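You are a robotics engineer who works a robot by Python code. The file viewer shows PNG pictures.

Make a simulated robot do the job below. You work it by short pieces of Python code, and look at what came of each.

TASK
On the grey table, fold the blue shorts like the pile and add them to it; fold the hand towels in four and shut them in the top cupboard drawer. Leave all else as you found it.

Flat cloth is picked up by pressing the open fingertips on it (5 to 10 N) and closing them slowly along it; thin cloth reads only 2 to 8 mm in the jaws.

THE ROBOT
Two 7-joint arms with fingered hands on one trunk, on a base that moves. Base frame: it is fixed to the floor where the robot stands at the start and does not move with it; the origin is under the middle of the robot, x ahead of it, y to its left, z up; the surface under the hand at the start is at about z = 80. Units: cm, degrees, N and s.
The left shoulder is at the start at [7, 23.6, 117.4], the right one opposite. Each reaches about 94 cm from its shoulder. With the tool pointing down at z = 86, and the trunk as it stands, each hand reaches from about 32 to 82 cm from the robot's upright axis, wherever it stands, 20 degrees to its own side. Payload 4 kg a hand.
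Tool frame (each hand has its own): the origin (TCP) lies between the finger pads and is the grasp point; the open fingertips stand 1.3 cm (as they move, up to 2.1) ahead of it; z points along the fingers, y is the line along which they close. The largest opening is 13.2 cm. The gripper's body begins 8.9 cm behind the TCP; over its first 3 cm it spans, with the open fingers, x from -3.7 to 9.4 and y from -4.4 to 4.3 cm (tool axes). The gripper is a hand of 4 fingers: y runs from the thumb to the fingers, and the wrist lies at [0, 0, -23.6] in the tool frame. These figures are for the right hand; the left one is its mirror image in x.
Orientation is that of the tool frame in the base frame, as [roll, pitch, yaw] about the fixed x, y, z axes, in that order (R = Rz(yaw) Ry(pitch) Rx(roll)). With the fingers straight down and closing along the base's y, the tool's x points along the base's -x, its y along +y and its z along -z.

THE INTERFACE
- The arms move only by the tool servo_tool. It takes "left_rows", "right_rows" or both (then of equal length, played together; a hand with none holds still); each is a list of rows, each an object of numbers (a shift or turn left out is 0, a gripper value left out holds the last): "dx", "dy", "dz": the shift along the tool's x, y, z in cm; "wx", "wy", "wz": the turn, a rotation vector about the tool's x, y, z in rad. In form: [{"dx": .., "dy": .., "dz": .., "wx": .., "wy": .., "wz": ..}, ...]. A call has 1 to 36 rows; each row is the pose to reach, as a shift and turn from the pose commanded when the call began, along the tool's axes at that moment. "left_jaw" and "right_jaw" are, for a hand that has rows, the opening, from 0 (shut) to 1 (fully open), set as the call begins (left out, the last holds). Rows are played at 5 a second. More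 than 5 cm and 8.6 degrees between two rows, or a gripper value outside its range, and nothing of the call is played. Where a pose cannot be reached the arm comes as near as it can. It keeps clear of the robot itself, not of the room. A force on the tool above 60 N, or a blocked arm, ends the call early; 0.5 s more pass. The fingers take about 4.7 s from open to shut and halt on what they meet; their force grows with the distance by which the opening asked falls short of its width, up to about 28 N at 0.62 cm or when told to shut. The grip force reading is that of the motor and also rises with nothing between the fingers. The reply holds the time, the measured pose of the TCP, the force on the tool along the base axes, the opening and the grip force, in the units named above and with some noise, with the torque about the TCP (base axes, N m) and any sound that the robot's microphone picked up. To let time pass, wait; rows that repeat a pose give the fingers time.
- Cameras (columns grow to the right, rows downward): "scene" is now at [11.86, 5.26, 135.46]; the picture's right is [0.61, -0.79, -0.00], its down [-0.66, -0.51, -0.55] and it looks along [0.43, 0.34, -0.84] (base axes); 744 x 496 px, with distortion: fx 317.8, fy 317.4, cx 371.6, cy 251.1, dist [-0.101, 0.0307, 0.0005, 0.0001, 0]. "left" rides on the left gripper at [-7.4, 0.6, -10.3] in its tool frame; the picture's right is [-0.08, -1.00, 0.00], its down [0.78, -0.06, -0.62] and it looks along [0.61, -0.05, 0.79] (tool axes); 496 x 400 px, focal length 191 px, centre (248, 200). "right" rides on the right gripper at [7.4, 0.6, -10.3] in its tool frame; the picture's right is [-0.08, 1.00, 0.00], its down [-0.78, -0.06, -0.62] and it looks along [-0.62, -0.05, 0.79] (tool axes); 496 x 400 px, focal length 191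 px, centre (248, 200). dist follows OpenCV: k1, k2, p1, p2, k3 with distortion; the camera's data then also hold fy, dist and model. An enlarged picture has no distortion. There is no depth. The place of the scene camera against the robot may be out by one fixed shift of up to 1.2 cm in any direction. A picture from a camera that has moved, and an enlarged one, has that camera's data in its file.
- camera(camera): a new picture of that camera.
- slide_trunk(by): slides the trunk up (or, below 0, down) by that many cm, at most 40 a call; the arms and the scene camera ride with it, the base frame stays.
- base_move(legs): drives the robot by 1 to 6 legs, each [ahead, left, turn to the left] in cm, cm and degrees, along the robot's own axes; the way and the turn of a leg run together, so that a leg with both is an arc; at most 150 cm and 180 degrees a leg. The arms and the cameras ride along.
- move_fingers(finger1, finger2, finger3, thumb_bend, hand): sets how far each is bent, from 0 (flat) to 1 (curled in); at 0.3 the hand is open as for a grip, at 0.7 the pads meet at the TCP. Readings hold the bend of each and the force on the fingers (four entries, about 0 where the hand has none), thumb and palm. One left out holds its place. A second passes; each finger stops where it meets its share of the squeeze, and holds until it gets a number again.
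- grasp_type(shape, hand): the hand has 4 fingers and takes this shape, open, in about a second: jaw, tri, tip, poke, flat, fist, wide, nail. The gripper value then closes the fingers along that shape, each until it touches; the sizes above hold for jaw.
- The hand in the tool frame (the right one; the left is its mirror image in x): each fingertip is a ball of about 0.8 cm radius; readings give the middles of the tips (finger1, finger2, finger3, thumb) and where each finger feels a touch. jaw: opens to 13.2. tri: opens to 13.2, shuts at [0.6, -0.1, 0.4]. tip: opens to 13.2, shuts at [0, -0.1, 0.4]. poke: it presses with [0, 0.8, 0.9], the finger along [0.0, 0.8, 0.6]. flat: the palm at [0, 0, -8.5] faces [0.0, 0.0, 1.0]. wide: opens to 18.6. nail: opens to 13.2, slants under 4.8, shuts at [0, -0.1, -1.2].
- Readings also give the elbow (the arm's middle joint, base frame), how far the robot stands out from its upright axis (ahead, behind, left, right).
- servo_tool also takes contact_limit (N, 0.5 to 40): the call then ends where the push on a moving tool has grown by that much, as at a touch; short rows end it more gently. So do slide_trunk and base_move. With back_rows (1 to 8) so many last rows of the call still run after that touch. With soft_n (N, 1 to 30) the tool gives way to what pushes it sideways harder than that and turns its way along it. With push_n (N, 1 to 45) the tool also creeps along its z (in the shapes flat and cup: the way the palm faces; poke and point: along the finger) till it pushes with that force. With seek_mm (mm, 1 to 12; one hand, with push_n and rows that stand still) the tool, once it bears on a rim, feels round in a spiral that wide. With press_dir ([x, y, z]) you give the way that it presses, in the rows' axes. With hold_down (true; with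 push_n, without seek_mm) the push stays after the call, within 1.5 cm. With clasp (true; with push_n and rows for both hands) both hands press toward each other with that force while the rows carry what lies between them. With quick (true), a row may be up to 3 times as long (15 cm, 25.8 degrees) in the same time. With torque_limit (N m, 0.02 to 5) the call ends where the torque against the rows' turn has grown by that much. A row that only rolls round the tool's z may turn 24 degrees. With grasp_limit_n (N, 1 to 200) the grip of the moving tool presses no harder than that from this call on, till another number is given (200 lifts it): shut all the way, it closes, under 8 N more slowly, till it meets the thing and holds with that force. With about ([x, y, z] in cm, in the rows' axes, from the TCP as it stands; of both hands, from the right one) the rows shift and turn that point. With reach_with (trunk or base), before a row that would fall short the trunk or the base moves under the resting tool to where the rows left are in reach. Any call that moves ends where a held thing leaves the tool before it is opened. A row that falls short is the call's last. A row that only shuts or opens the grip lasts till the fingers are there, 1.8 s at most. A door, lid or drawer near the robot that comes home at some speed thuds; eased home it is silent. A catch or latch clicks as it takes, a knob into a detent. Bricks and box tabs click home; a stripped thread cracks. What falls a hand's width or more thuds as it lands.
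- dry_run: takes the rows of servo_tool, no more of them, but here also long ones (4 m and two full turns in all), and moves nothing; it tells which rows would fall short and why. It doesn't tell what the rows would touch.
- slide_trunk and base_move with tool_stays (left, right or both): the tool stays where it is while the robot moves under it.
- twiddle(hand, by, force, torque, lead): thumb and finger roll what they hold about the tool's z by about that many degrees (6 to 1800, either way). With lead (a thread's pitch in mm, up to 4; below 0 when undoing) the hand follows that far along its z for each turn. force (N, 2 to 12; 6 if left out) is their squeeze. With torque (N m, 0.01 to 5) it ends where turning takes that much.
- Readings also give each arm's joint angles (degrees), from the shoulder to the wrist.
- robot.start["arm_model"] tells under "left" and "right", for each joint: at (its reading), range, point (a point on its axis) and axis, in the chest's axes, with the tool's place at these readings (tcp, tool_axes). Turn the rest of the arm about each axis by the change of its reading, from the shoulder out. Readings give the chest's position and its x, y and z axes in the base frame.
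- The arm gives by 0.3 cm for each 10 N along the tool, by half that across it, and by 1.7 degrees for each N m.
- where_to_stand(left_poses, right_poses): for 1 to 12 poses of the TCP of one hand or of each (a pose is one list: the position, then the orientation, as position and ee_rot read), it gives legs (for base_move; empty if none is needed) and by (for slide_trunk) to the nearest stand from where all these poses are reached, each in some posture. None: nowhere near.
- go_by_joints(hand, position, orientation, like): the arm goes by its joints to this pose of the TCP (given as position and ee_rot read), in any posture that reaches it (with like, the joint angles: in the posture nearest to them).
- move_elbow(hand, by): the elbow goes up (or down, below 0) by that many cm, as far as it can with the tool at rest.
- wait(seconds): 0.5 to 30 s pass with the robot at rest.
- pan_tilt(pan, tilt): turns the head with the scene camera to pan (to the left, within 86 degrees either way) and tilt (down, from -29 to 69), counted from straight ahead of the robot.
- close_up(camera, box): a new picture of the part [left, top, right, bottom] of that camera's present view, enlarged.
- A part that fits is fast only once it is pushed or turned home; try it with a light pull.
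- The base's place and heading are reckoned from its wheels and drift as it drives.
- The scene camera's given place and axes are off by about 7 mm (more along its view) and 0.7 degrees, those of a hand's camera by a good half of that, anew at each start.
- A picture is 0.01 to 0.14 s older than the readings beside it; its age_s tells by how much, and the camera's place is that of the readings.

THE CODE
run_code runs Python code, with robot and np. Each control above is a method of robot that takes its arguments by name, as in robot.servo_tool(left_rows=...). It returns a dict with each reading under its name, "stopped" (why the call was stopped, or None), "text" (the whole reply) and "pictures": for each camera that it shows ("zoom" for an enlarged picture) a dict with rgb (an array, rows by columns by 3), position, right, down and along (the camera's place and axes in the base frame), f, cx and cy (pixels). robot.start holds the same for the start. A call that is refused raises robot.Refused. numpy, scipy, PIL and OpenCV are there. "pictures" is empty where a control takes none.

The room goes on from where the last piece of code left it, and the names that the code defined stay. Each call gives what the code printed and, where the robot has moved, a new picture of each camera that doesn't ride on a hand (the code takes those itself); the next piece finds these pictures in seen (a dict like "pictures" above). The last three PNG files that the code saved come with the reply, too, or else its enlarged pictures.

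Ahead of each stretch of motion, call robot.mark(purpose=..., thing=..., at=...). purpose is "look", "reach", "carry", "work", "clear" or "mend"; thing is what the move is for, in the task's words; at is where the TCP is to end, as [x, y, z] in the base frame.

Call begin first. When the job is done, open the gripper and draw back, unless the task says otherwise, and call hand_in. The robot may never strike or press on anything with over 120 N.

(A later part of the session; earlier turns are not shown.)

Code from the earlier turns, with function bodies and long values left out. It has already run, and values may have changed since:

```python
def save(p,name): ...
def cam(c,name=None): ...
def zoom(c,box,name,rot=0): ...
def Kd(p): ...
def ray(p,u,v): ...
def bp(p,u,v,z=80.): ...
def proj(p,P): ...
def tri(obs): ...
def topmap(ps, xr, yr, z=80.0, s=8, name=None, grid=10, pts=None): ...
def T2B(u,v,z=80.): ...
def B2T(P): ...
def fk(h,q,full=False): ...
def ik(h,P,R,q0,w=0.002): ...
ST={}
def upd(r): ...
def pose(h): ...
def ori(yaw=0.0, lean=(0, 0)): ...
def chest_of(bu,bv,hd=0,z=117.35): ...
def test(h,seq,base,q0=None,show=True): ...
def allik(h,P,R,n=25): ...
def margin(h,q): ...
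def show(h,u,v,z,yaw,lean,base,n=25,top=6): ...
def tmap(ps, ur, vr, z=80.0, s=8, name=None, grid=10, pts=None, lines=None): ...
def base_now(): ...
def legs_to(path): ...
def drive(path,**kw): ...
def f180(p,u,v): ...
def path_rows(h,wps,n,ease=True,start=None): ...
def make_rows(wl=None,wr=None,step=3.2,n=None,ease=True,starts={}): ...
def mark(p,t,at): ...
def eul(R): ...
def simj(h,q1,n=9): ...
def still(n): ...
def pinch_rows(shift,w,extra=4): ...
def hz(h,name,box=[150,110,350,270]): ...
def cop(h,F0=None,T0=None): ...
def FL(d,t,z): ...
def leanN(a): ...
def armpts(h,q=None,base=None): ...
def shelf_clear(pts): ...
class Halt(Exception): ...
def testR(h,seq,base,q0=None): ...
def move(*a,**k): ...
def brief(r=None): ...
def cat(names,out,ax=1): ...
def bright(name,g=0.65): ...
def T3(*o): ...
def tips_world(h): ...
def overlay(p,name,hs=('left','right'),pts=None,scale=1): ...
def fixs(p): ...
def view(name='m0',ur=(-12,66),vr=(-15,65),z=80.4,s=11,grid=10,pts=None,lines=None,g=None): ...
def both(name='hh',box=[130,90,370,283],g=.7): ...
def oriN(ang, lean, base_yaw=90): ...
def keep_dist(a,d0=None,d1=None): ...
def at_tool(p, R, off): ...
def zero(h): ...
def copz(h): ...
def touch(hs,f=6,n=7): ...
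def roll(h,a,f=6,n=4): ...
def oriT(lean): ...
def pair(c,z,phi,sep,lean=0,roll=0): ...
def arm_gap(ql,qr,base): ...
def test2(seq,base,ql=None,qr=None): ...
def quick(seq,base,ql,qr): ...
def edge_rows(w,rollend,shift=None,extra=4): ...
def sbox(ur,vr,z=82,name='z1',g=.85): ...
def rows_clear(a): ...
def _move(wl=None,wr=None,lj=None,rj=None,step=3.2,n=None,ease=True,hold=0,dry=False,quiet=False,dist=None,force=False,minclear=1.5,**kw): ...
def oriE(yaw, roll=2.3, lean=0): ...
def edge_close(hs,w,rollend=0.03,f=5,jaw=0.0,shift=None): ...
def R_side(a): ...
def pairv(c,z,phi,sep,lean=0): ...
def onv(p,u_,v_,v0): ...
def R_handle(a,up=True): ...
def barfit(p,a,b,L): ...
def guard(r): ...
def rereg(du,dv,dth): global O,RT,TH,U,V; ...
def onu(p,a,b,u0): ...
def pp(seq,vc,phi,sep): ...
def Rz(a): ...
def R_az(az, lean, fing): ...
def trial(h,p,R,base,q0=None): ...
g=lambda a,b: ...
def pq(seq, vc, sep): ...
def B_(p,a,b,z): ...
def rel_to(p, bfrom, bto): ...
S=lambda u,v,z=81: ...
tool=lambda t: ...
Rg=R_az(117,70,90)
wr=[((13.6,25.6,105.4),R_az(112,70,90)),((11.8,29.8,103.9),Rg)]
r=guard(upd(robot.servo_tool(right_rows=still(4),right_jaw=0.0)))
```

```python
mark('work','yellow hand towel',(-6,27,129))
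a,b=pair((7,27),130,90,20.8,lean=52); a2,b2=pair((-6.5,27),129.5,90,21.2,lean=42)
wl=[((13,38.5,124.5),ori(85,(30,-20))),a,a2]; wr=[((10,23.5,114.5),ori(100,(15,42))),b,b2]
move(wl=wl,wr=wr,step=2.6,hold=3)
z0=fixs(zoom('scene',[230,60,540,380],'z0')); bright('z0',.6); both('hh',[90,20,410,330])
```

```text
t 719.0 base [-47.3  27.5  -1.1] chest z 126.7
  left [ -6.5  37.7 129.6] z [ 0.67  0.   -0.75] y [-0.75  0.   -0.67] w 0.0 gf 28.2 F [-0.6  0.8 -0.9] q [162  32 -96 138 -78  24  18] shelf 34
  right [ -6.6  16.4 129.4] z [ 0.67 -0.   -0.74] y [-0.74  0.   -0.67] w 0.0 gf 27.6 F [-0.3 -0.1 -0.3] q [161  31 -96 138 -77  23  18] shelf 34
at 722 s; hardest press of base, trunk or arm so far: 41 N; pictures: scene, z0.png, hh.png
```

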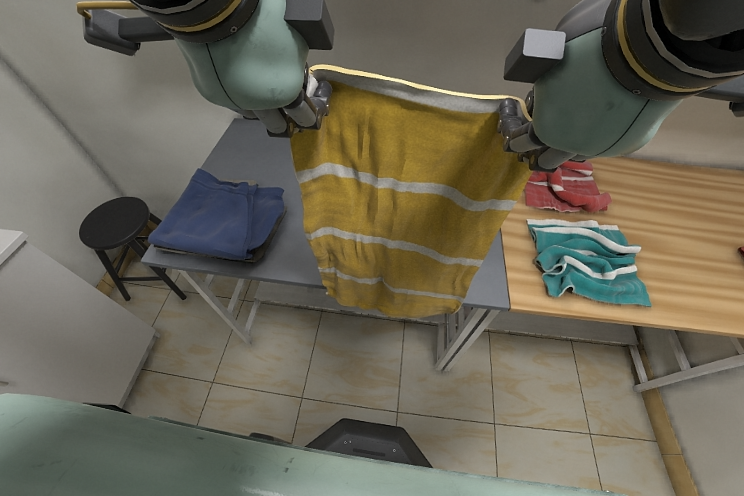

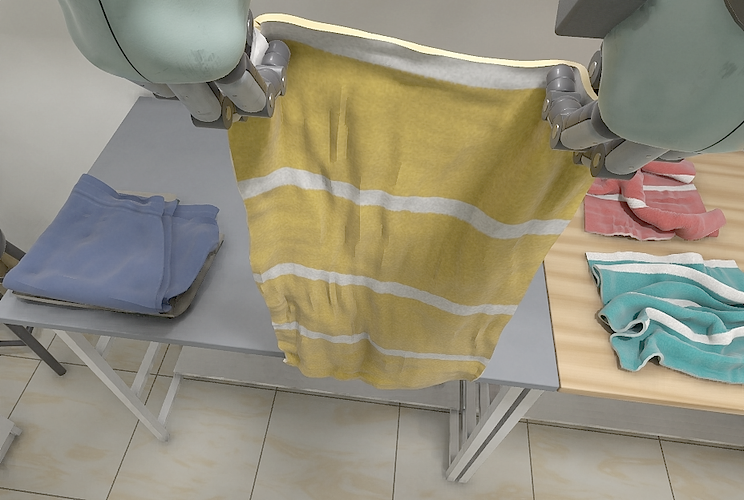

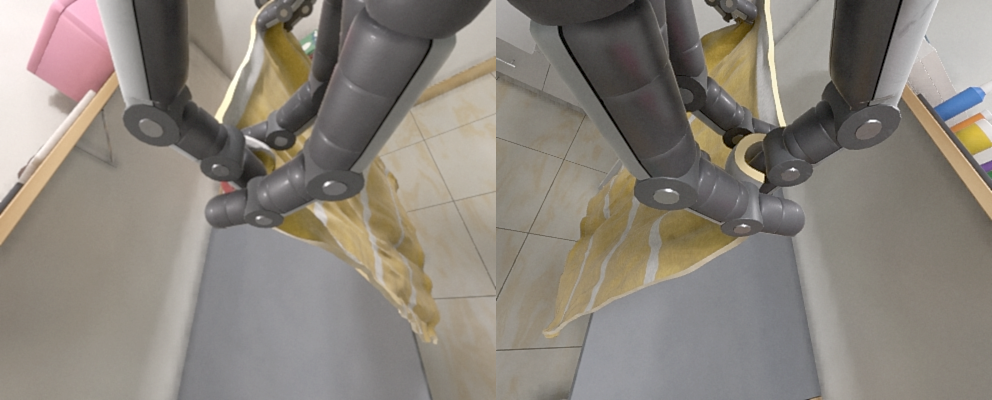

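```python
W1=pq([(-7.5,124,32,0,0),(-7,118,24,0,0),(4,114,32,0,0),(16,111.5,42,0,0),(26.5,112.3,46,0,0),(32.3,102.3,38,0,0)],27,21.9)
move(**W1,step=2.6)
view('m0',(-5,50),(2,58),z=80.4,s=14,grid=5,g=.75); both('hh',[90,20,410,330])
```

```text
t 730.0 base [-47.3  27.5  -1.1] chest z 126.7
  left [ 32.4  37.7 102.3] z [ 0.62 -0.   -0.79] y [-0.79  0.01 -0.62] w 0.0 gf 28.1 F [-0.7 -2.4 -1. ] q [ 109   15 -124   72  -48   -8  -29] shelf 12
  right [ 32.3  16.  102.3] z [ 0.61 -0.   -0.79] y [-0.79 -0.   -0.61] w 0.0 gf 27.9 F [-0.2  2.9  0.1] q [ 108   12 -123   70  -48   -6  -30] shelf 12
at 731 s; hardest press of base, trunk or arm so far: 41 N; pictures: scene, m0.png, hh.png
```

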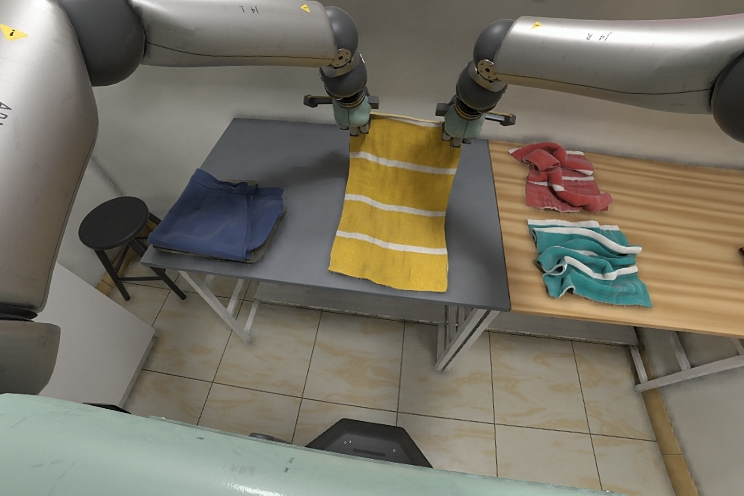

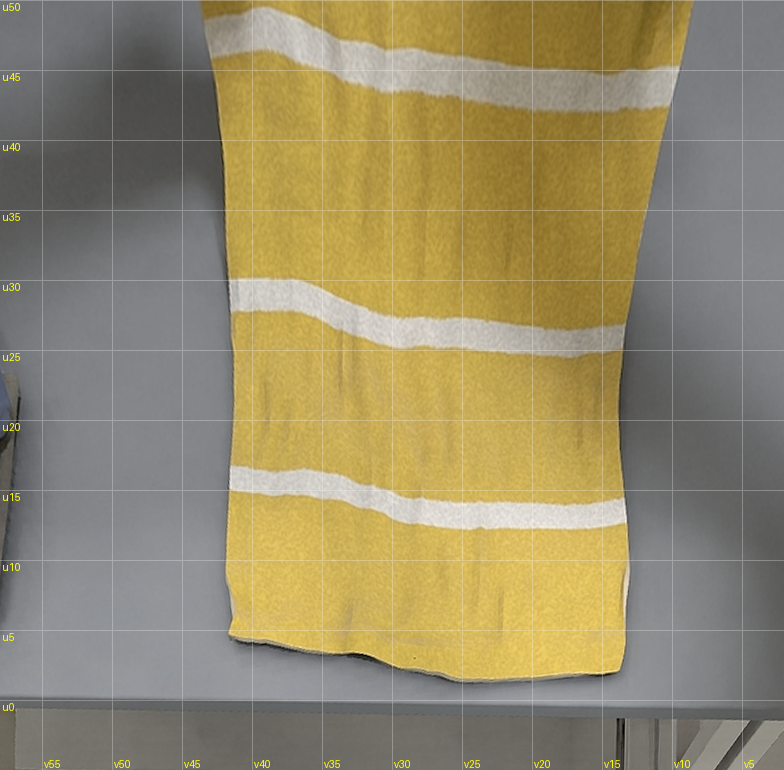

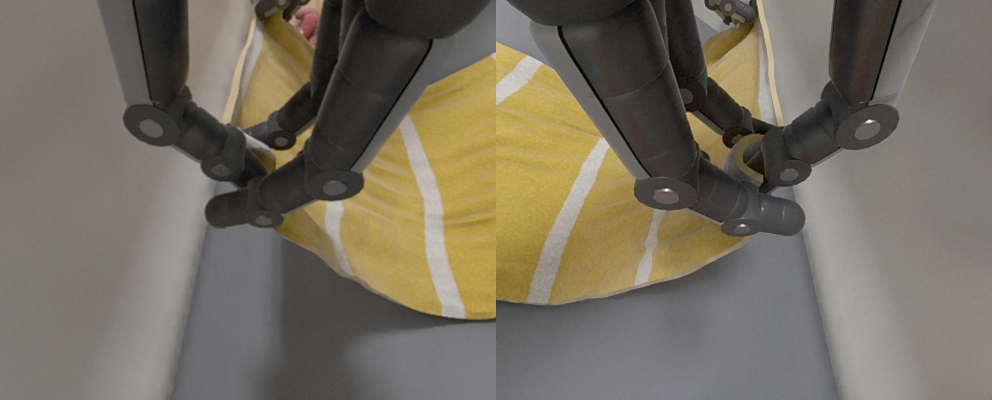

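```python
mark('work','yellow hand towel',(7.5,27.3,83.5))
W1=pq([(19,93.5,36,1.6,0),(5.9,83.7,35,3.1,0)],27.4,21.3)
move(**W1,step=2.6)
view('m0',(-2,38),(5,50),z=80.7,s=18,grid=5,g=.75); both('hh',[90,20,410,330])
```

```text
t 734.0 base [-47.3  27.5  -1.1] chest z 126.7
  left [ 9.  37.8 83.9] z [ 0.57 -0.   -0.82] y [-0.82 -0.   -0.57] w 0.0 gf 27.8 F [-0.5  0.1 -0.9] q [  94   23 -127  111  -51  -43   -7] shelf 32
  right [ 5.9 17.  83.7] z [ 0.58  0.   -0.82] y [-0.82  0.   -0.58] w 0.0 gf 28.2 F [0. 0. 0.] q [  93   20 -126  114  -55  -46   -2] shelf 32
at 734 s; hardest press of base, trunk or arm so far: 41 N; pictures: scene, m0.png, hh.png
```

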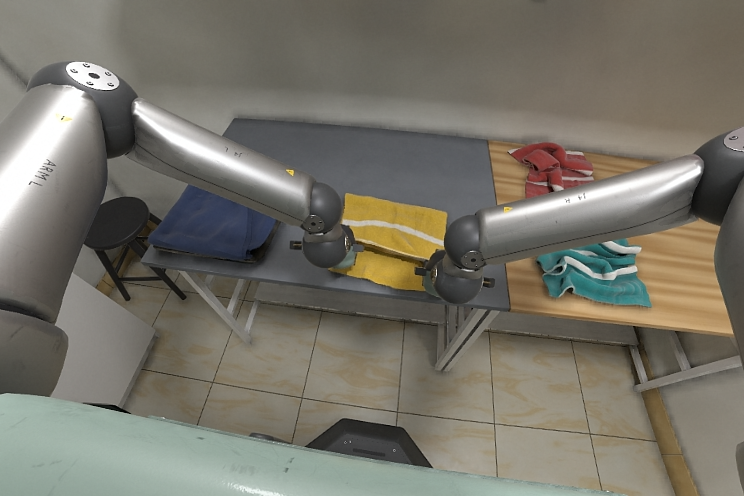

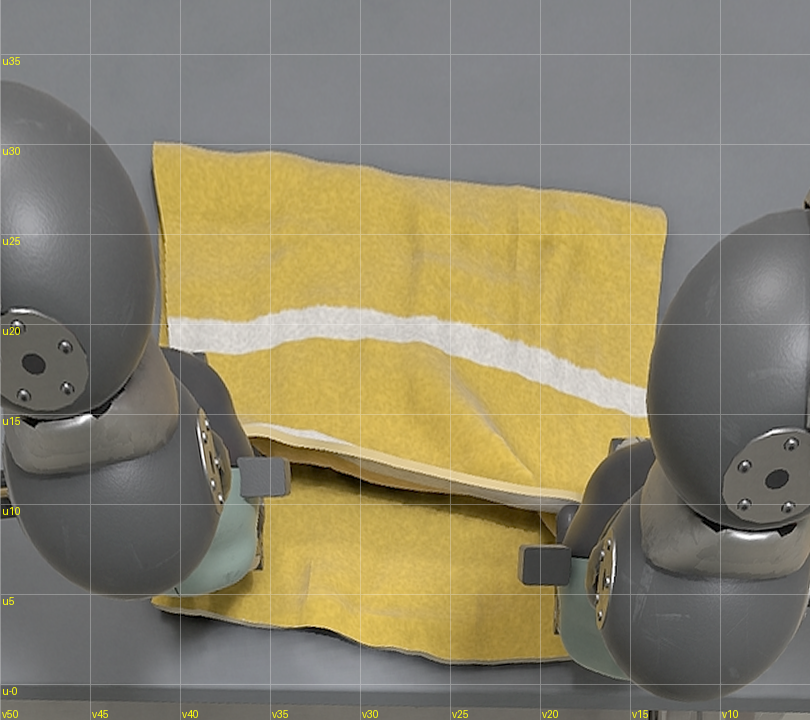

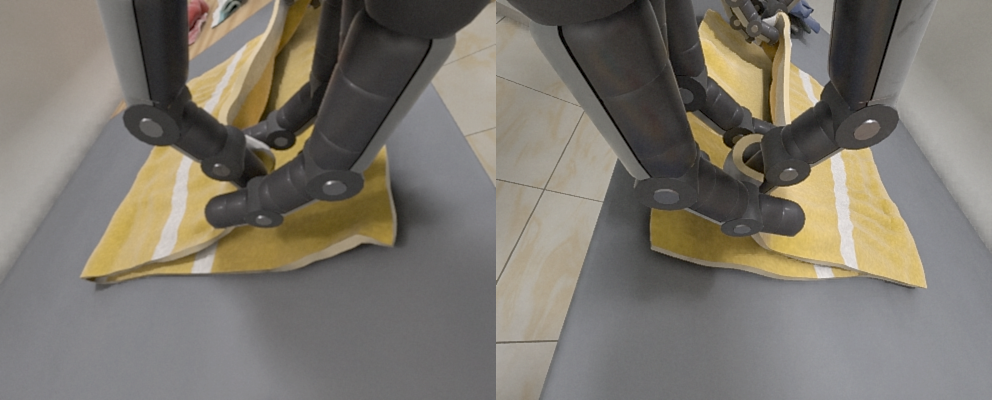

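```python
R=ori(90,(37,0)); bn=base_now()
move(wl=[((7.4,38.1,83.6),R)],wr=[((5.1,16.7,83.6),R)],n=3,quiet=True)
mark('clear','yellow hand towel',(3,15,95))
move(wl=[((6.7,38.2,83.7),R)],wr=[((4.6,16.6,83.7),R)],lj=0.3,rj=0.3,n=6,quiet=True)
B2=(-37,12,25)
hl_=rel_to((5.5,16.5,93),bn,B2); hr_=rel_to((23,16.5,93),bn,B2); print(hl_,hr_)
wl=[((1.5,38.2,85.5),ori(90,(32,0))),((-3,32,93),ori(110,(10,0))),(hl_,ori(178-26))]
wr=[((-0.5,16.6,85.5),ori(90,(32,0))),((1,10,93),ori(110,(10,0))),(hr_,ori(178-26))]
b4=(*B2,126.7)
print(quick([(((5.5,16,82),ori(180)),((23,16.5,82),ori(180))),(((7,27,88),ori(180)),((24,27,88),ori(180))),(((8,37,85),ori(180,(0,-8))),((26,37,85),ori(180,(0,-8))))],b4,np.array([98,-1,-116,94,-64,5,70.]),np.array([98,13,-124,71,-60,17,-94.])))
move(wl=wl,wr=wr,lj=0.33,rj=0.33)
view('m0',(-2,38),(5,50),z=80.7,s=18,grid=5,g=.75)
```

```text
(np.float64(-7.164133934917502), np.float64(12.891254453254692), 93) (np.float64(8.551348640893272), np.float64(5.192318980776174), 93)
[(np.float64(0.0), 16, 11), (np.float64(0.0), 15, 10), (np.float64(1.3), 10, 16)]
t 742.0 base [-47.3  27.5  -1.1] chest z 126.7
  left [-7.  12.8 92.9] z [-0.    0.01 -1.  ] y [-0.47 -0.88 -0.  ] w 4.39 gf 0.0 F [-0.6 -0.1 -1.2] q [ 102  -12 -107   91  -71   12   76] shelf 32
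  right [ 8.6  5.3 93.2] z [-0. -0. -1.] y [-0.47 -0.88  0.  ] w 4.36 gf 0.0 F [-0.3 -0.7  0.1] q [ 111   31 -126   95  -63   15  -90] shelf 20
at 742 s; hardest press of base, trunk or arm so far: 41 N; pictures: scene, m0.png
```

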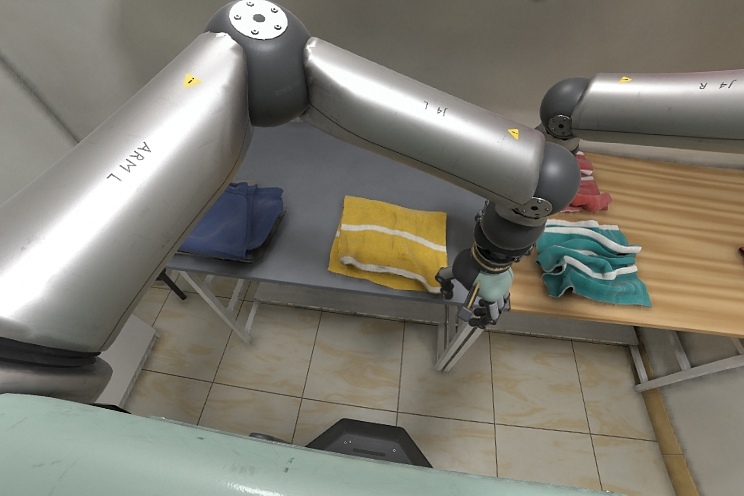

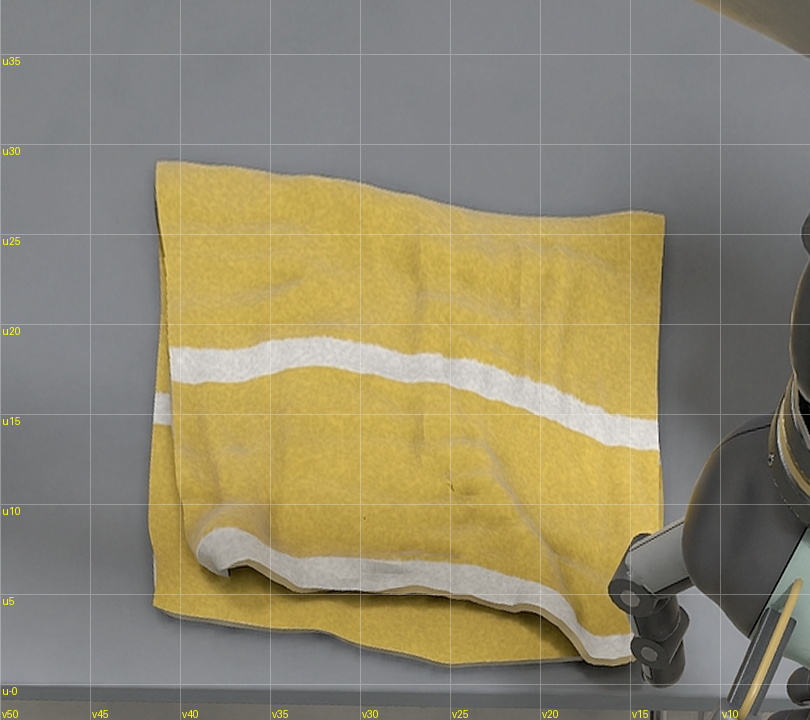

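```python
mark('reach','yellow hand towel',(14,16,82))
r=drive([(-36.5,12,25)]); guard(r)
l=cam('left','hl0'); r_=cam('right','hr0'); bright('hl0',.9); bright('hr0',.7)
```

```text
t 744.2 base [-36.7  11.4  24.9] chest z 126.7
  left [ 6.  16.  92.9] z [-0.01  0.   -1.  ] y [-0.03 -1.   -0.  ] w 4.39 gf 0.0 F [ 0.  -0.2 -1.1] q [ 102  -12 -107   91  -71   12   76] shelf 22
  right [23.4 16.1 93. ] z [-0.  0. -1.] y [-0.04 -1.    0.  ] w 4.36 gf 0.1 F [-0.  -0.5  0.1] q [ 111   31 -126   95  -63   15  -91] shelf 7
at 744 s; hardest press of base, trunk or arm so far: 41 N; pictures: scene, hl0.png, hr0.png
```

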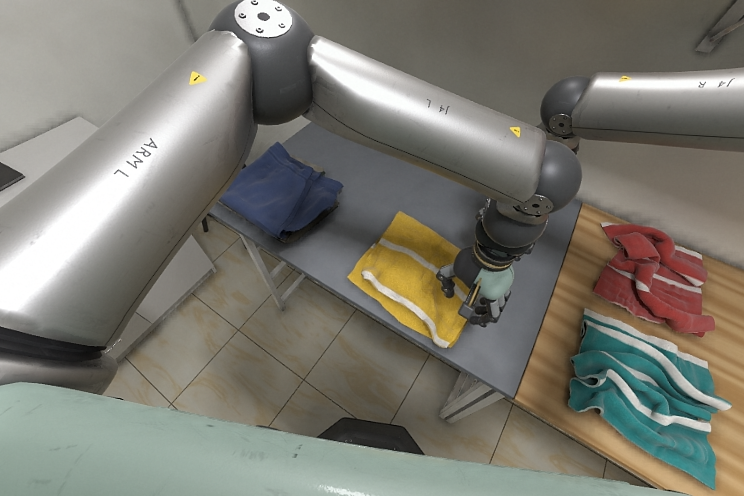

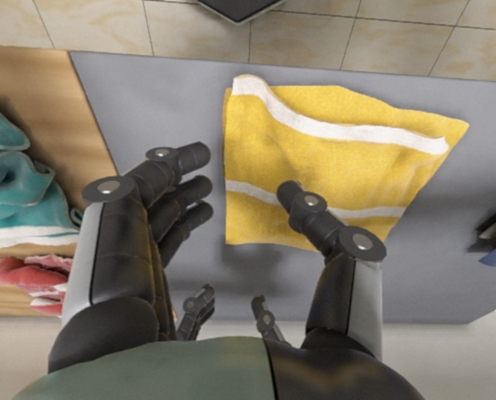

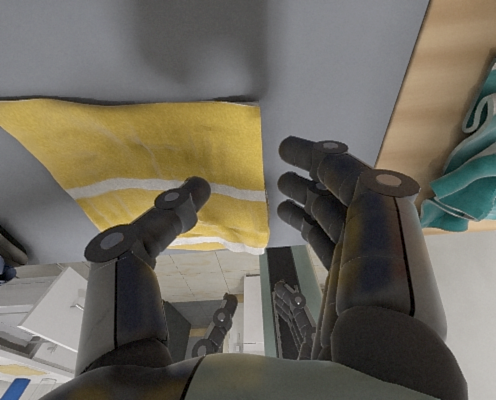

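```python
print('L: near right',[B2T(bp(l,*a)).round(1) for a in[(225,89,80.3),(233,78,80.8),(223,130,80.5),(224,185,80.5),(226,244,81)]],'near left',B2T(bp(l,468,124,80.3)).round(1),'mid left',B2T(bp(l,406,212,80.4)).round(1))
print('R: far right',[B2T(bp(r_,*a)).round(1) for a in[(260,104,81),(262,150,80.6),(265,197,80.5)]],'left',[B2T(bp(r_,*a)).round(1) for a in[(0,125,80.6),(67,191,80.5)]])
view('m0',(-2,38),(5,50),z=80.7,s=18,grid=5,g=.75)
```

```text
L: near right [array([ 1.8, 13.4, 80.3]), array([ 0.7, 14.3, 80.8]), array([ 5.9, 13.1, 80.5]), array([13.6, 13. , 80.5]), array([25.8, 13. , 81. ])] near left [ 4.  41.5 80.3] mid left [17.5 41.7 80.4]
R: far right [array([26.1, 14.5, 81. ]), array([20.7, 14.6, 80.6]), array([13.2, 14.7, 80.5])] left [array([27.2, 44.6, 80.6]), array([17.6, 43.5, 80.5])]
at 744 s; hardest press of base, trunk or arm so far: 41 N; pictures: m0.png
```

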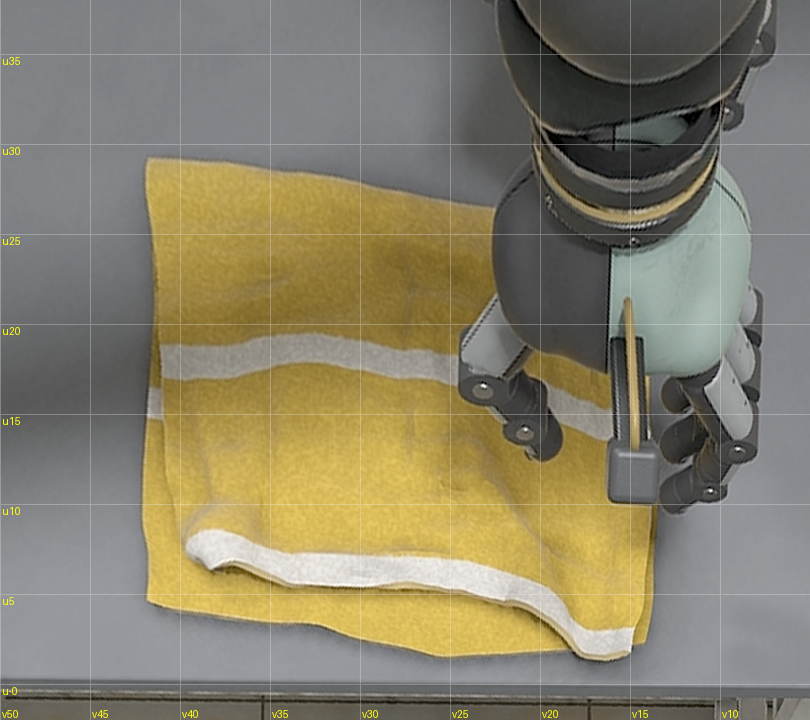

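```python
RLy,RRy=oriE(180,1.0),oriE(180,0.0)
move(wl=[((6.4,16.4,82.3),RLy)],wr=[((23.0,17.8,82.3),RRy)],step=2.6,quiet=True)
touch(('left','right'),7,6)
both('hh0',[110,40,390,266])
edge_close(('left','right'),4.4,rollend=0.0,f=6,jaw=0.0)
Pl,Rl=pose('left');Pr,Rr=pose('right'); tl,tr=B2T(Pl),B2T(Pr)
mark('work','yellow hand towel',(17,35,84.6))
move(wl=[((tl[0]+.6,tl[1]+2.5,86.3),Rl)],wr=[((tr[0]+.1,tr[1]+2.5,86.3),Rr)],n=4)
both('hh',[110,40,390,300])
```

```text
t 747.7 base [-36.7  11.4  25. ] chest z 126.7
  left [ 6.4 16.4 82. ] z [ 0.    0.01 -1.  ] y [ 0.   -1.   -0.01] w 4.36 gf 0.0 F [-1.3  0.3  6.6] q [  91  -15 -116   82  -65    4   73] shelf 26
  right [22.9 18.  82. ] z [ 0.01  0.   -1.  ] y [ 0. -1. -0.] w 4.32 gf 0.1 F [-0.9  1.9  4.3] q [  96   26 -126   86  -57    7  -95] shelf 11
left cop (array([-0.9, -0.6, -7.2]), array([-11.,   6.,  -0.]), np.float64(1.0), np.float64(1.7)) [[-2.38, 3.02, 0.5], [-0.01, 2.85, 0.5], [2.39, 3.02, 0.48], [0.04, -3.24, 0.29]]
right cop (array([-0.6, -2. , -2.1]), array([-8., -5., -3.]), np.float64(-2.1), np.float64(4.8)) [[2.22, 2.86, 0.48], [0.05, 3.07, 0.43], [-2.28, 2.98, 0.55], [-0.02, -3.13, 0.43]]
t 750.8 base [-36.7  11.4  24.9] chest z 126.7
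  left [ 6.5 18.2 82. ] z [ 0.    0.01 -1.  ] y [ 0.   -1.   -0.01] w 0.69 gf 28.4 F [ 0.6 -0.9  3.1] q [  91  -13 -116   84  -64    3   72] shelf 26
  right [23.  19.5 81.8] z [-0. -0. -1.] y [ 0. -1.  0.] w 0.73 gf 27.9 F [-1.7 -4.2  4.4] q [  95   23 -125   83  -58    8  -94] shelf 11
left [[-2.27, 0.25, 0.37], [-0.05, 1.86, 0.41], [2.33, 1.54, 0.18], [-0.03, -0.27, 0.19]]
right [[2.28, 1.03, 0.53], [-0.01, 1.77, 0.5], [-2.34, 1.51, 0.43], [0.0, -0.54, 0.16]]
t 752.7 base [-36.7  11.4  24.9] chest z 126.7
  left [ 7.  20.7 86.1] z [-0.    0.02 -1.  ] y [-0.   -1.   -0.02] w 0.59 gf 28.3 F [ 0.4 -0.3 -1.2] q [  95   -8 -113   88  -67    6   72] shelf 24
  right [23.  22.2 86.2] z [-0.  0. -1.] y [ 0. -1. -0.] w 0.66 gf 28.2 F [-0.9 -0.9 -0.1] q [  99   21 -122   83  -62   11  -93] shelf 10
at 753 s; hardest press of base, trunk or arm so far: 41 N; pictures: scene, hh0.png, hh.png
```

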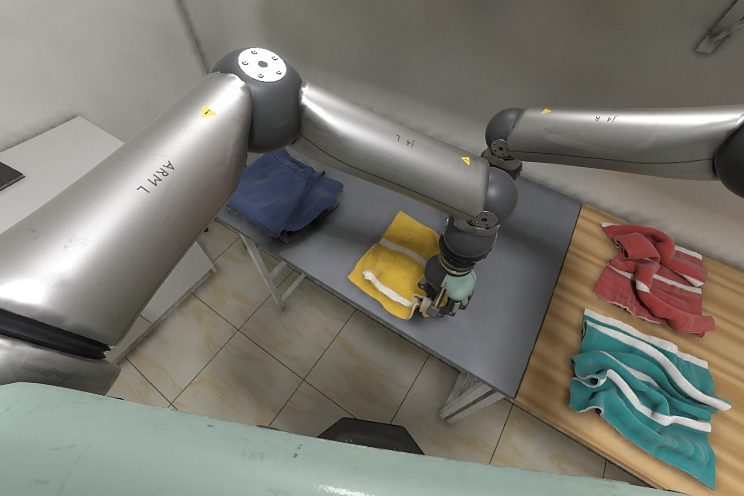

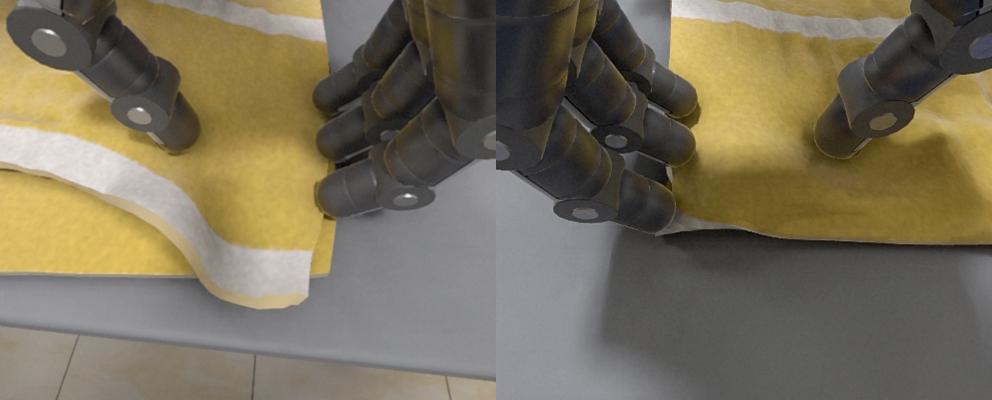

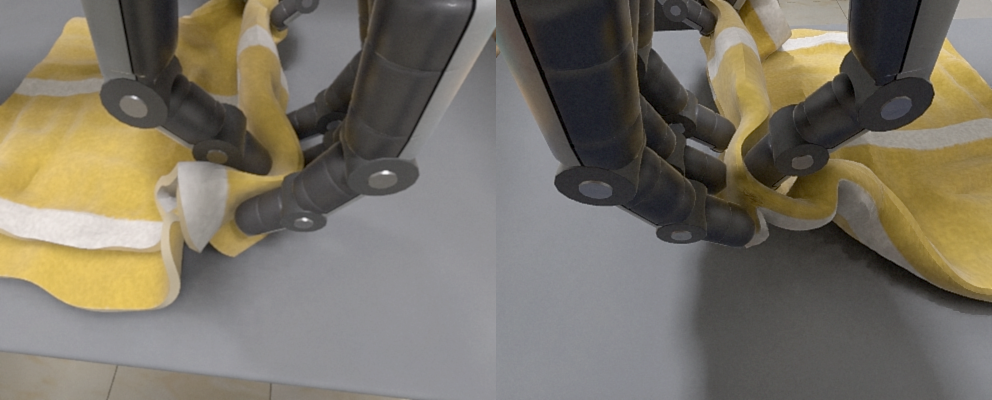

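```python
wl=[((7.6,27,88.8),ori(180)),((8.2,34.2,84.8),ori(180,(0,-4)))]; wr=[((24.0,28.4,88.8),ori(180)),((25.0,35.6,84.8),ori(180,(0,-2)))]
move(wl=wl,wr=wr,step=2.0)
l=cam('left','hl0'); r_=cam('right','hr0'); bright('hl0',.9); bright('hr0',.7)
view('m0',(-2,38),(10,55),z=81,s=18,grid=5,g=.75)
```

```text
t 755.2 base [-36.7  11.4  24.9] chest z 126.7
  left [ 8.4 34.3 84.9] z [ 0.01 -0.07 -1.  ] y [-0.   -1.    0.07] w 0.59 gf 28.0 F [ 5.8  0.4 -0.5] q [  96   11 -117   92  -60    6   56] shelf 23
  right [24.8 35.8 84.9] z [-0.   -0.04 -1.  ] y [ 0.   -1.    0.04] w 0.66 gf 28.2 F [-6.8 -3.   3. ] q [  90  -10 -131   38  -65   31 -101] shelf 14
at 755 s; hardest press of base, trunk or arm so far: 41 N; pictures: scene, hl0.png, hr0.png, m0.png
```

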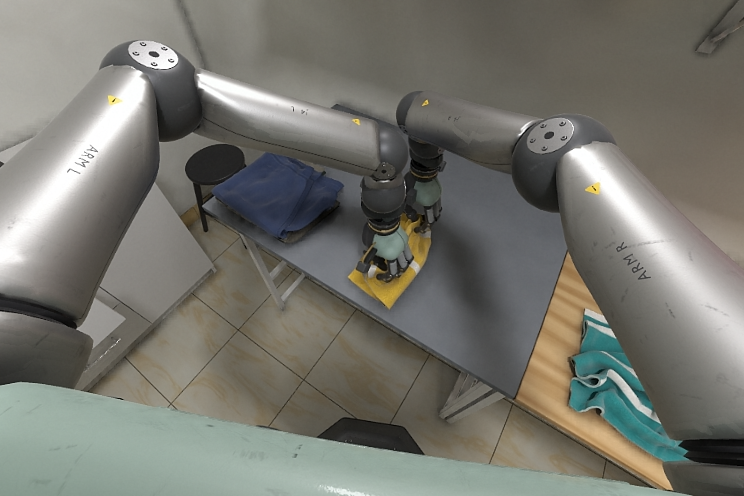

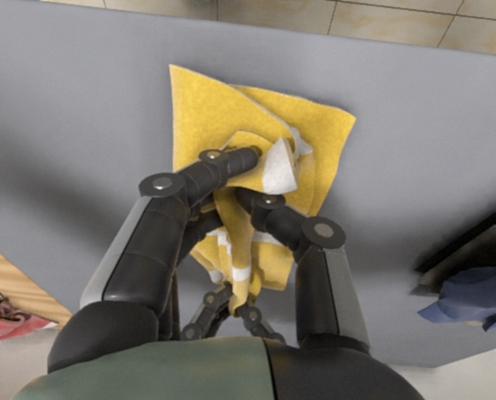

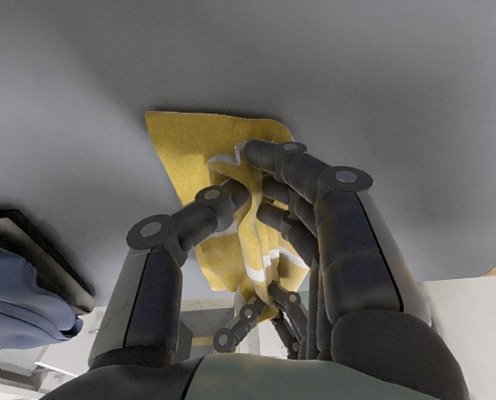

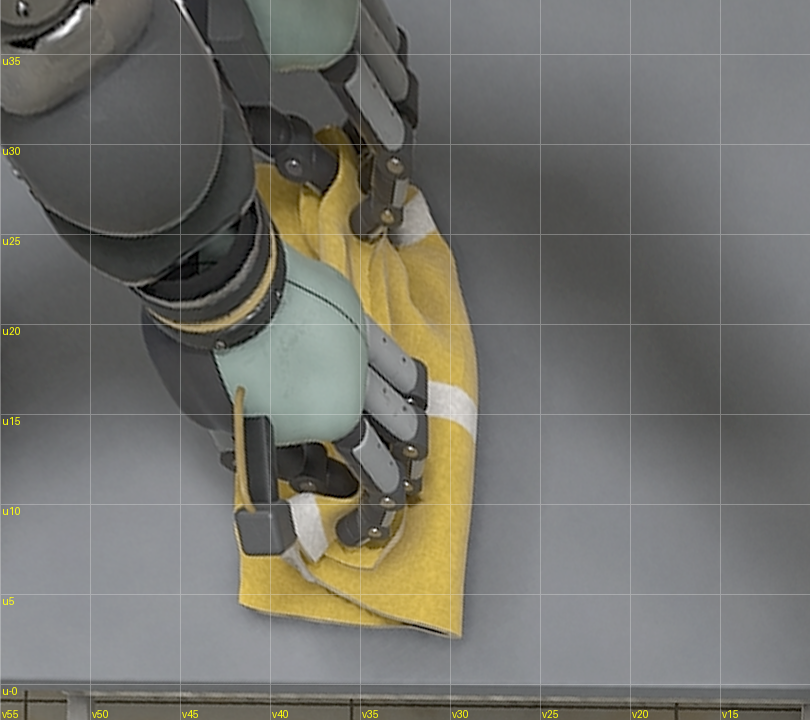

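```python
wl=[((8.6,32.2,85.2),ori(180,(0,-4)))]; wr=[((24.3,32.2,85.6),ori(180,(0,-2)))]
move(wl=wl,wr=wr,n=4)
l=cam('left','hl0'); r_=cam('right','hr0'); bright('hl0',.9); bright('hr0',.7)
view('m0',(-2,38),(10,55),z=81,s=18,grid=5,g=.75)
```

```text
t 756.5 base [-36.7  11.4  24.9] chest z 126.7
  left [ 8.4 32.1 85.1] z [ 0.   -0.07 -1.  ] y [-0.   -1.    0.07] w 0.49 gf 28.1 F [ 1.1  0.5 -0.8] q [  95    9 -116   92  -61    6   58] shelf 23
  right [24.5 32.1 85.4] z [-0.   -0.03 -1.  ] y [-0.   -1.    0.03] w 0.66 gf 27.7 F [-1.7 -0.5  0.5] q [  94    1 -124   55  -65   22  -97] shelf 13
at 757 s; hardest press of base, trunk or arm so far: 41 N; pictures: scene, hl0.png, hr0.png, m0.png
```

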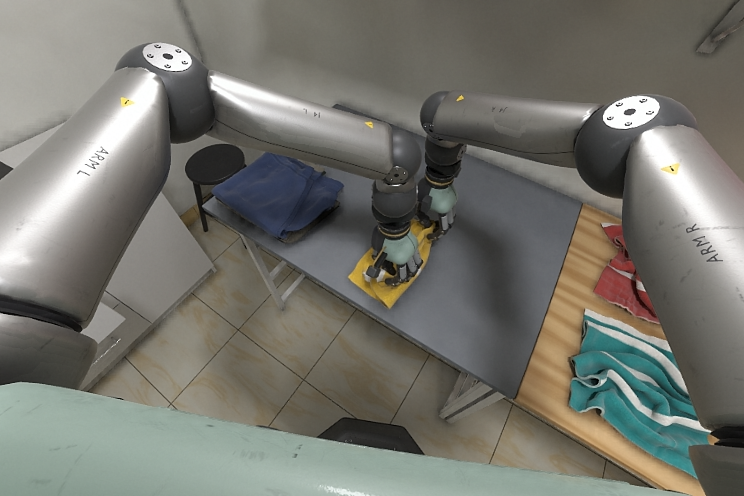

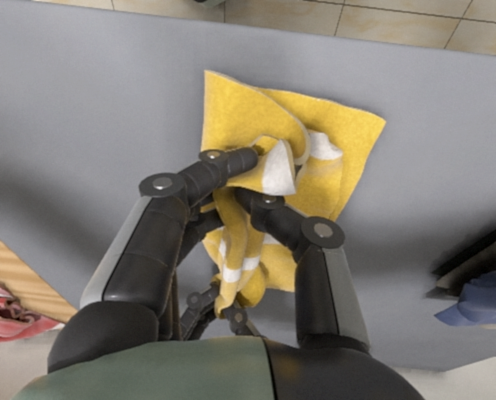

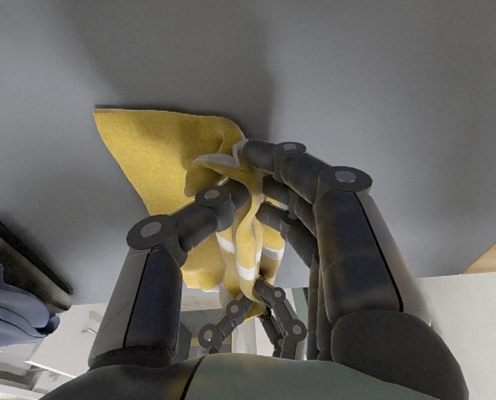

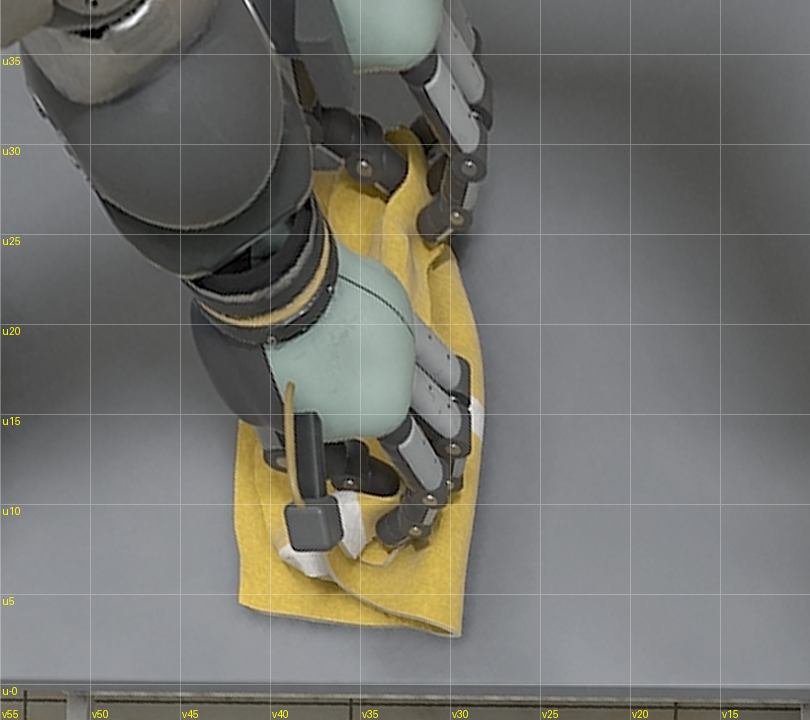

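```python
mark('mend','yellow hand towel',(16,22,87))
wl=[((8.0,27.5,89.5),ori(180)),((7.2,21.5,87),ori(180))]; wr=[((23.8,28,90),ori(180)),((23.1,21.5,87),ori(180))]
move(wl=wl,wr=wr,step=2.0)
l=cam('left','hl0'); r_=cam('right','hr0'); bright('hl0',.9); bright('hr0',.7)
view('m0',(-2,38),(10,55),z=81,s=18,grid=5,g=.75)
```

```text
t 759.4 base [-36.7  11.4  24.9] chest z 126.7
  left [ 7.3 21.4 87. ] z [-0.01  0.   -1.  ] y [ 0. -1. -0.] w 0.49 gf 27.9 F [-0.2 -0.1 -1.2] q [  97   -7 -113   89  -66    7   71] shelf 23
  right [23.1 21.3 87. ] z [-0. -0. -1.] y [-0.01 -1.    0.  ] w 0.66 gf 28.0 F [-0.3 -0.6  0. ] q [  99   23 -121   84  -64   11  -93] shelf 10
at 759 s; hardest press of base, trunk or arm so far: 41 N; pictures: scene, hl0.png, hr0.png, m0.png
```

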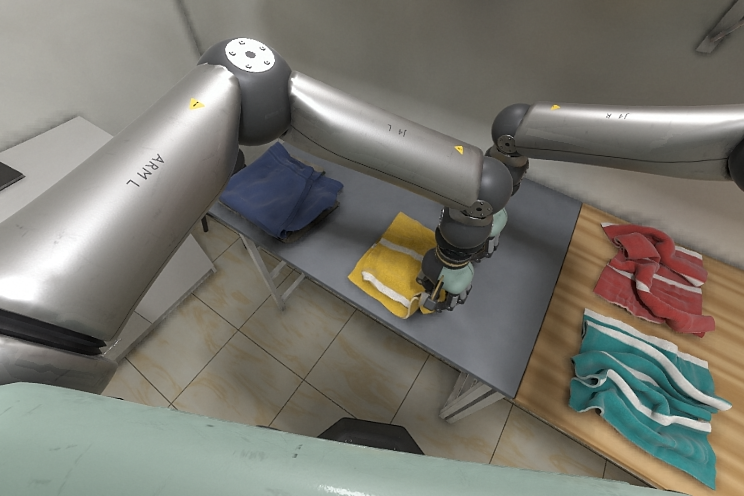

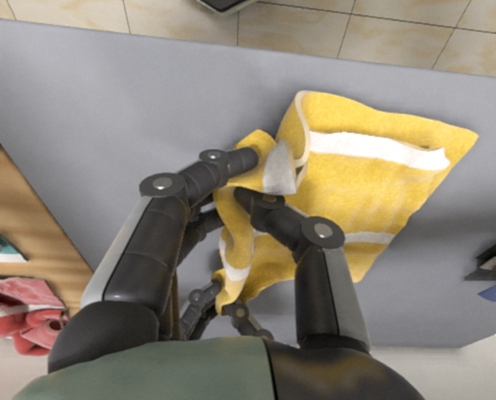

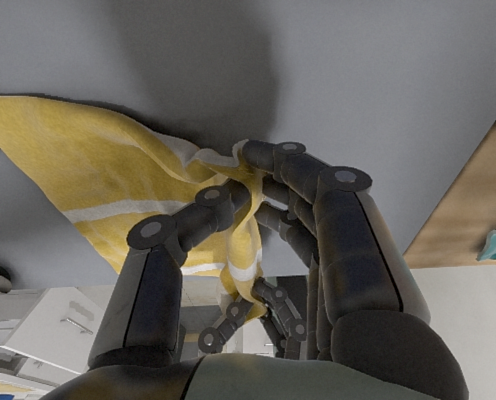

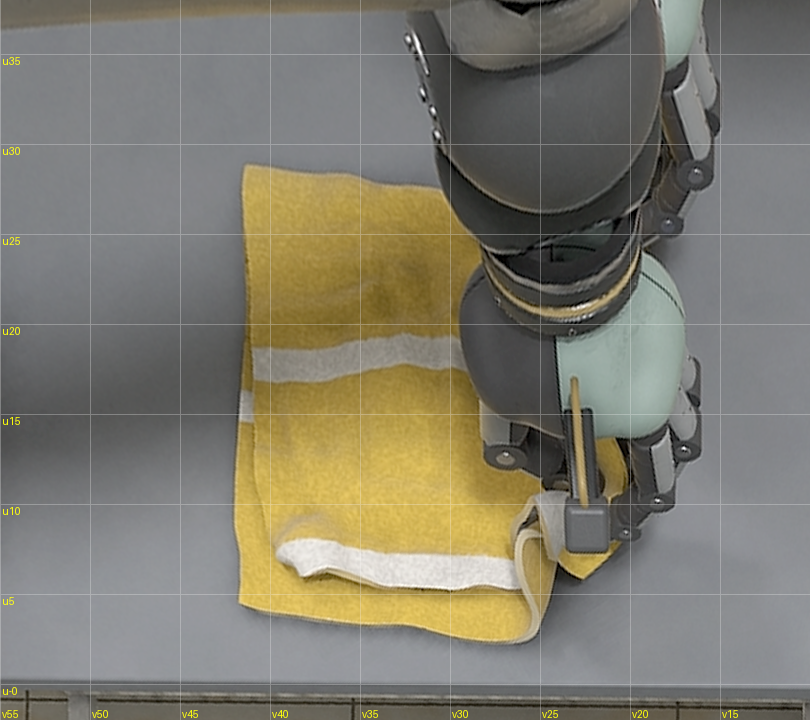

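```python
mark('work','yellow hand towel',(16,31,85.2))
wl=[((7.8,26.5,86.6),ori(180)),((8.4,31.0,85.0),ori(180,(0,-4)))]; wr=[((23.7,26.6,86.8),ori(180)),((24.3,31.0,85.3),ori(180,(0,-2)))]
move(wl=wl,wr=wr,step=2.0)
l=cam('left','hl0'); r_=cam('right','hr0'); bright('hl0',.9); bright('hr0',.7)
view('m0',(-2,38),(10,55),z=81,s=18,grid=5,g=.75)
```

```text
t 761.5 base [-36.7  11.4  24.9] chest z 126.6
  left [ 8.3 31.1 85. ] z [-0.   -0.07 -1.  ] y [ 0.   -1.    0.07] w 0.49 gf 28.0 F [ 1.2 -0.2 -0.9] q [  95    8 -116   91  -61    6   59] shelf 23
  right [24.2 31.1 85.4] z [ 0.01 -0.03 -1.  ] y [ 0.   -1.    0.03] w 0.66 gf 28.2 F [-1.9 -1.4  0.7] q [  94    4 -123   59  -65   19  -97] shelf 13
at 761 s; hardest press of base, trunk or arm so far: 41 N; pictures: scene, hl0.png, hr0.png, m0.png
```

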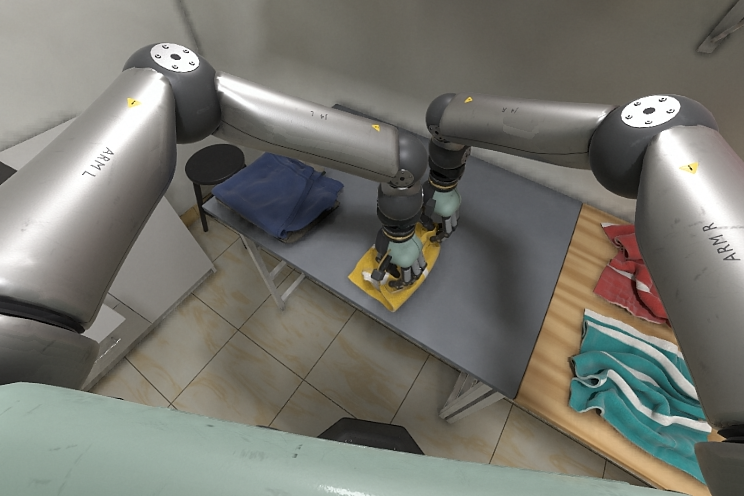

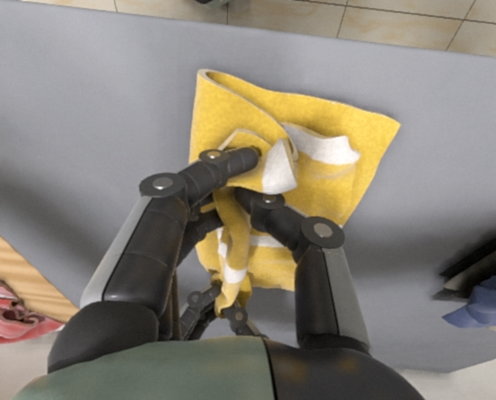

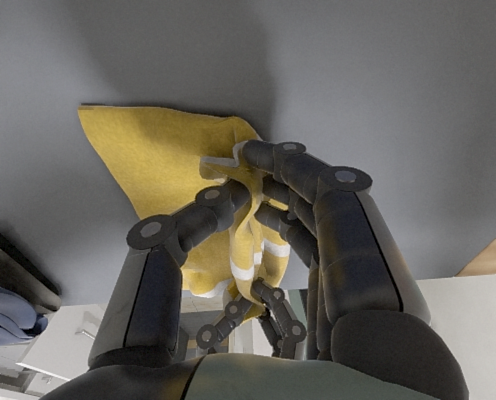

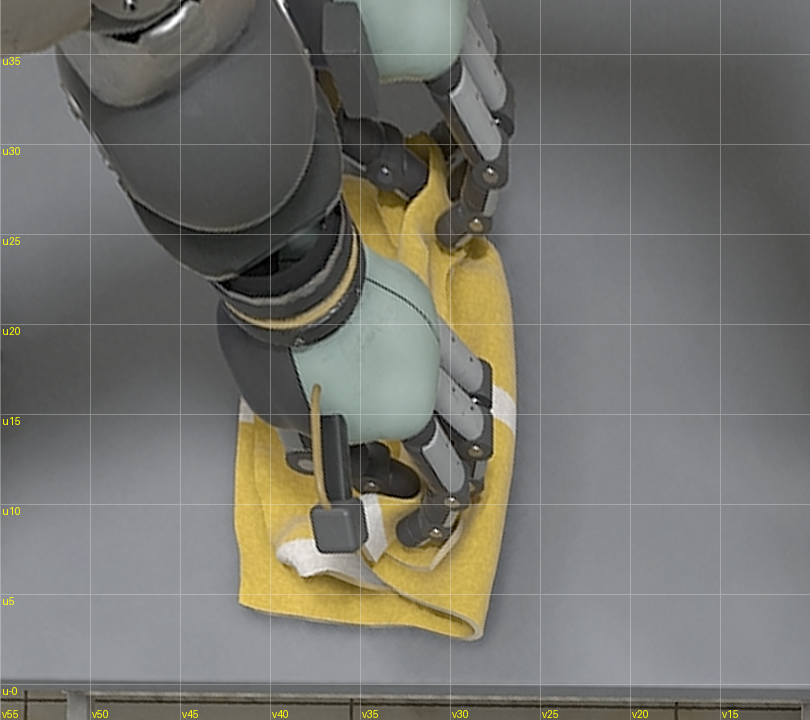

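```python
mark('clear','yellow hand towel',(16,33,92))
Pl,Rl=pose('left');Pr,Rr=pose('right'); tl,tr=B2T(Pl),B2T(Pr)
move(wl=[((tl[0],tl[1]+1.0,85.8),Rl)],wr=[((tr[0],tr[1]+1.0,86.1),Rr)],lj=0.45,rj=0.45,n=8,quiet=True)
move(wl=[((tl[0],tl[1]+2.5,90),Rl),((-2,52,99),ori(140))],wr=[((tr[0],tr[1]+2.5,90.5),Rr),((16,27,93),ori(180,(0,8)))])
r_=cam('right','hr0'); bright('hr0',.7)
view('m0',(-2,38),(10,55),z=81,s=18,grid=5,g=.75)
```

```text
t 767.9 base [-36.7  11.4  24.9] chest z 126.7
  left [-2.1 52.  98.9] z [ 0.01 -0.   -1.  ] y [-0.64 -0.76 -0.  ] w 5.94 gf 0.1 F [-0.2 -0.1 -1.2] q [ 122   40 -126  116  -67   15    6] shelf 30
  right [15.9 27.  93. ] z [-0.    0.14 -0.99] y [ 0.   -0.99 -0.14] w 5.97 gf 0.1 F [ 0.1 -0.6  0. ] q [ 102   26 -111   99  -65    7  -81] shelf 10
at 768 s; hardest press of base, trunk or arm so far: 41 N; pictures: scene, hr0.png, m0.png
```

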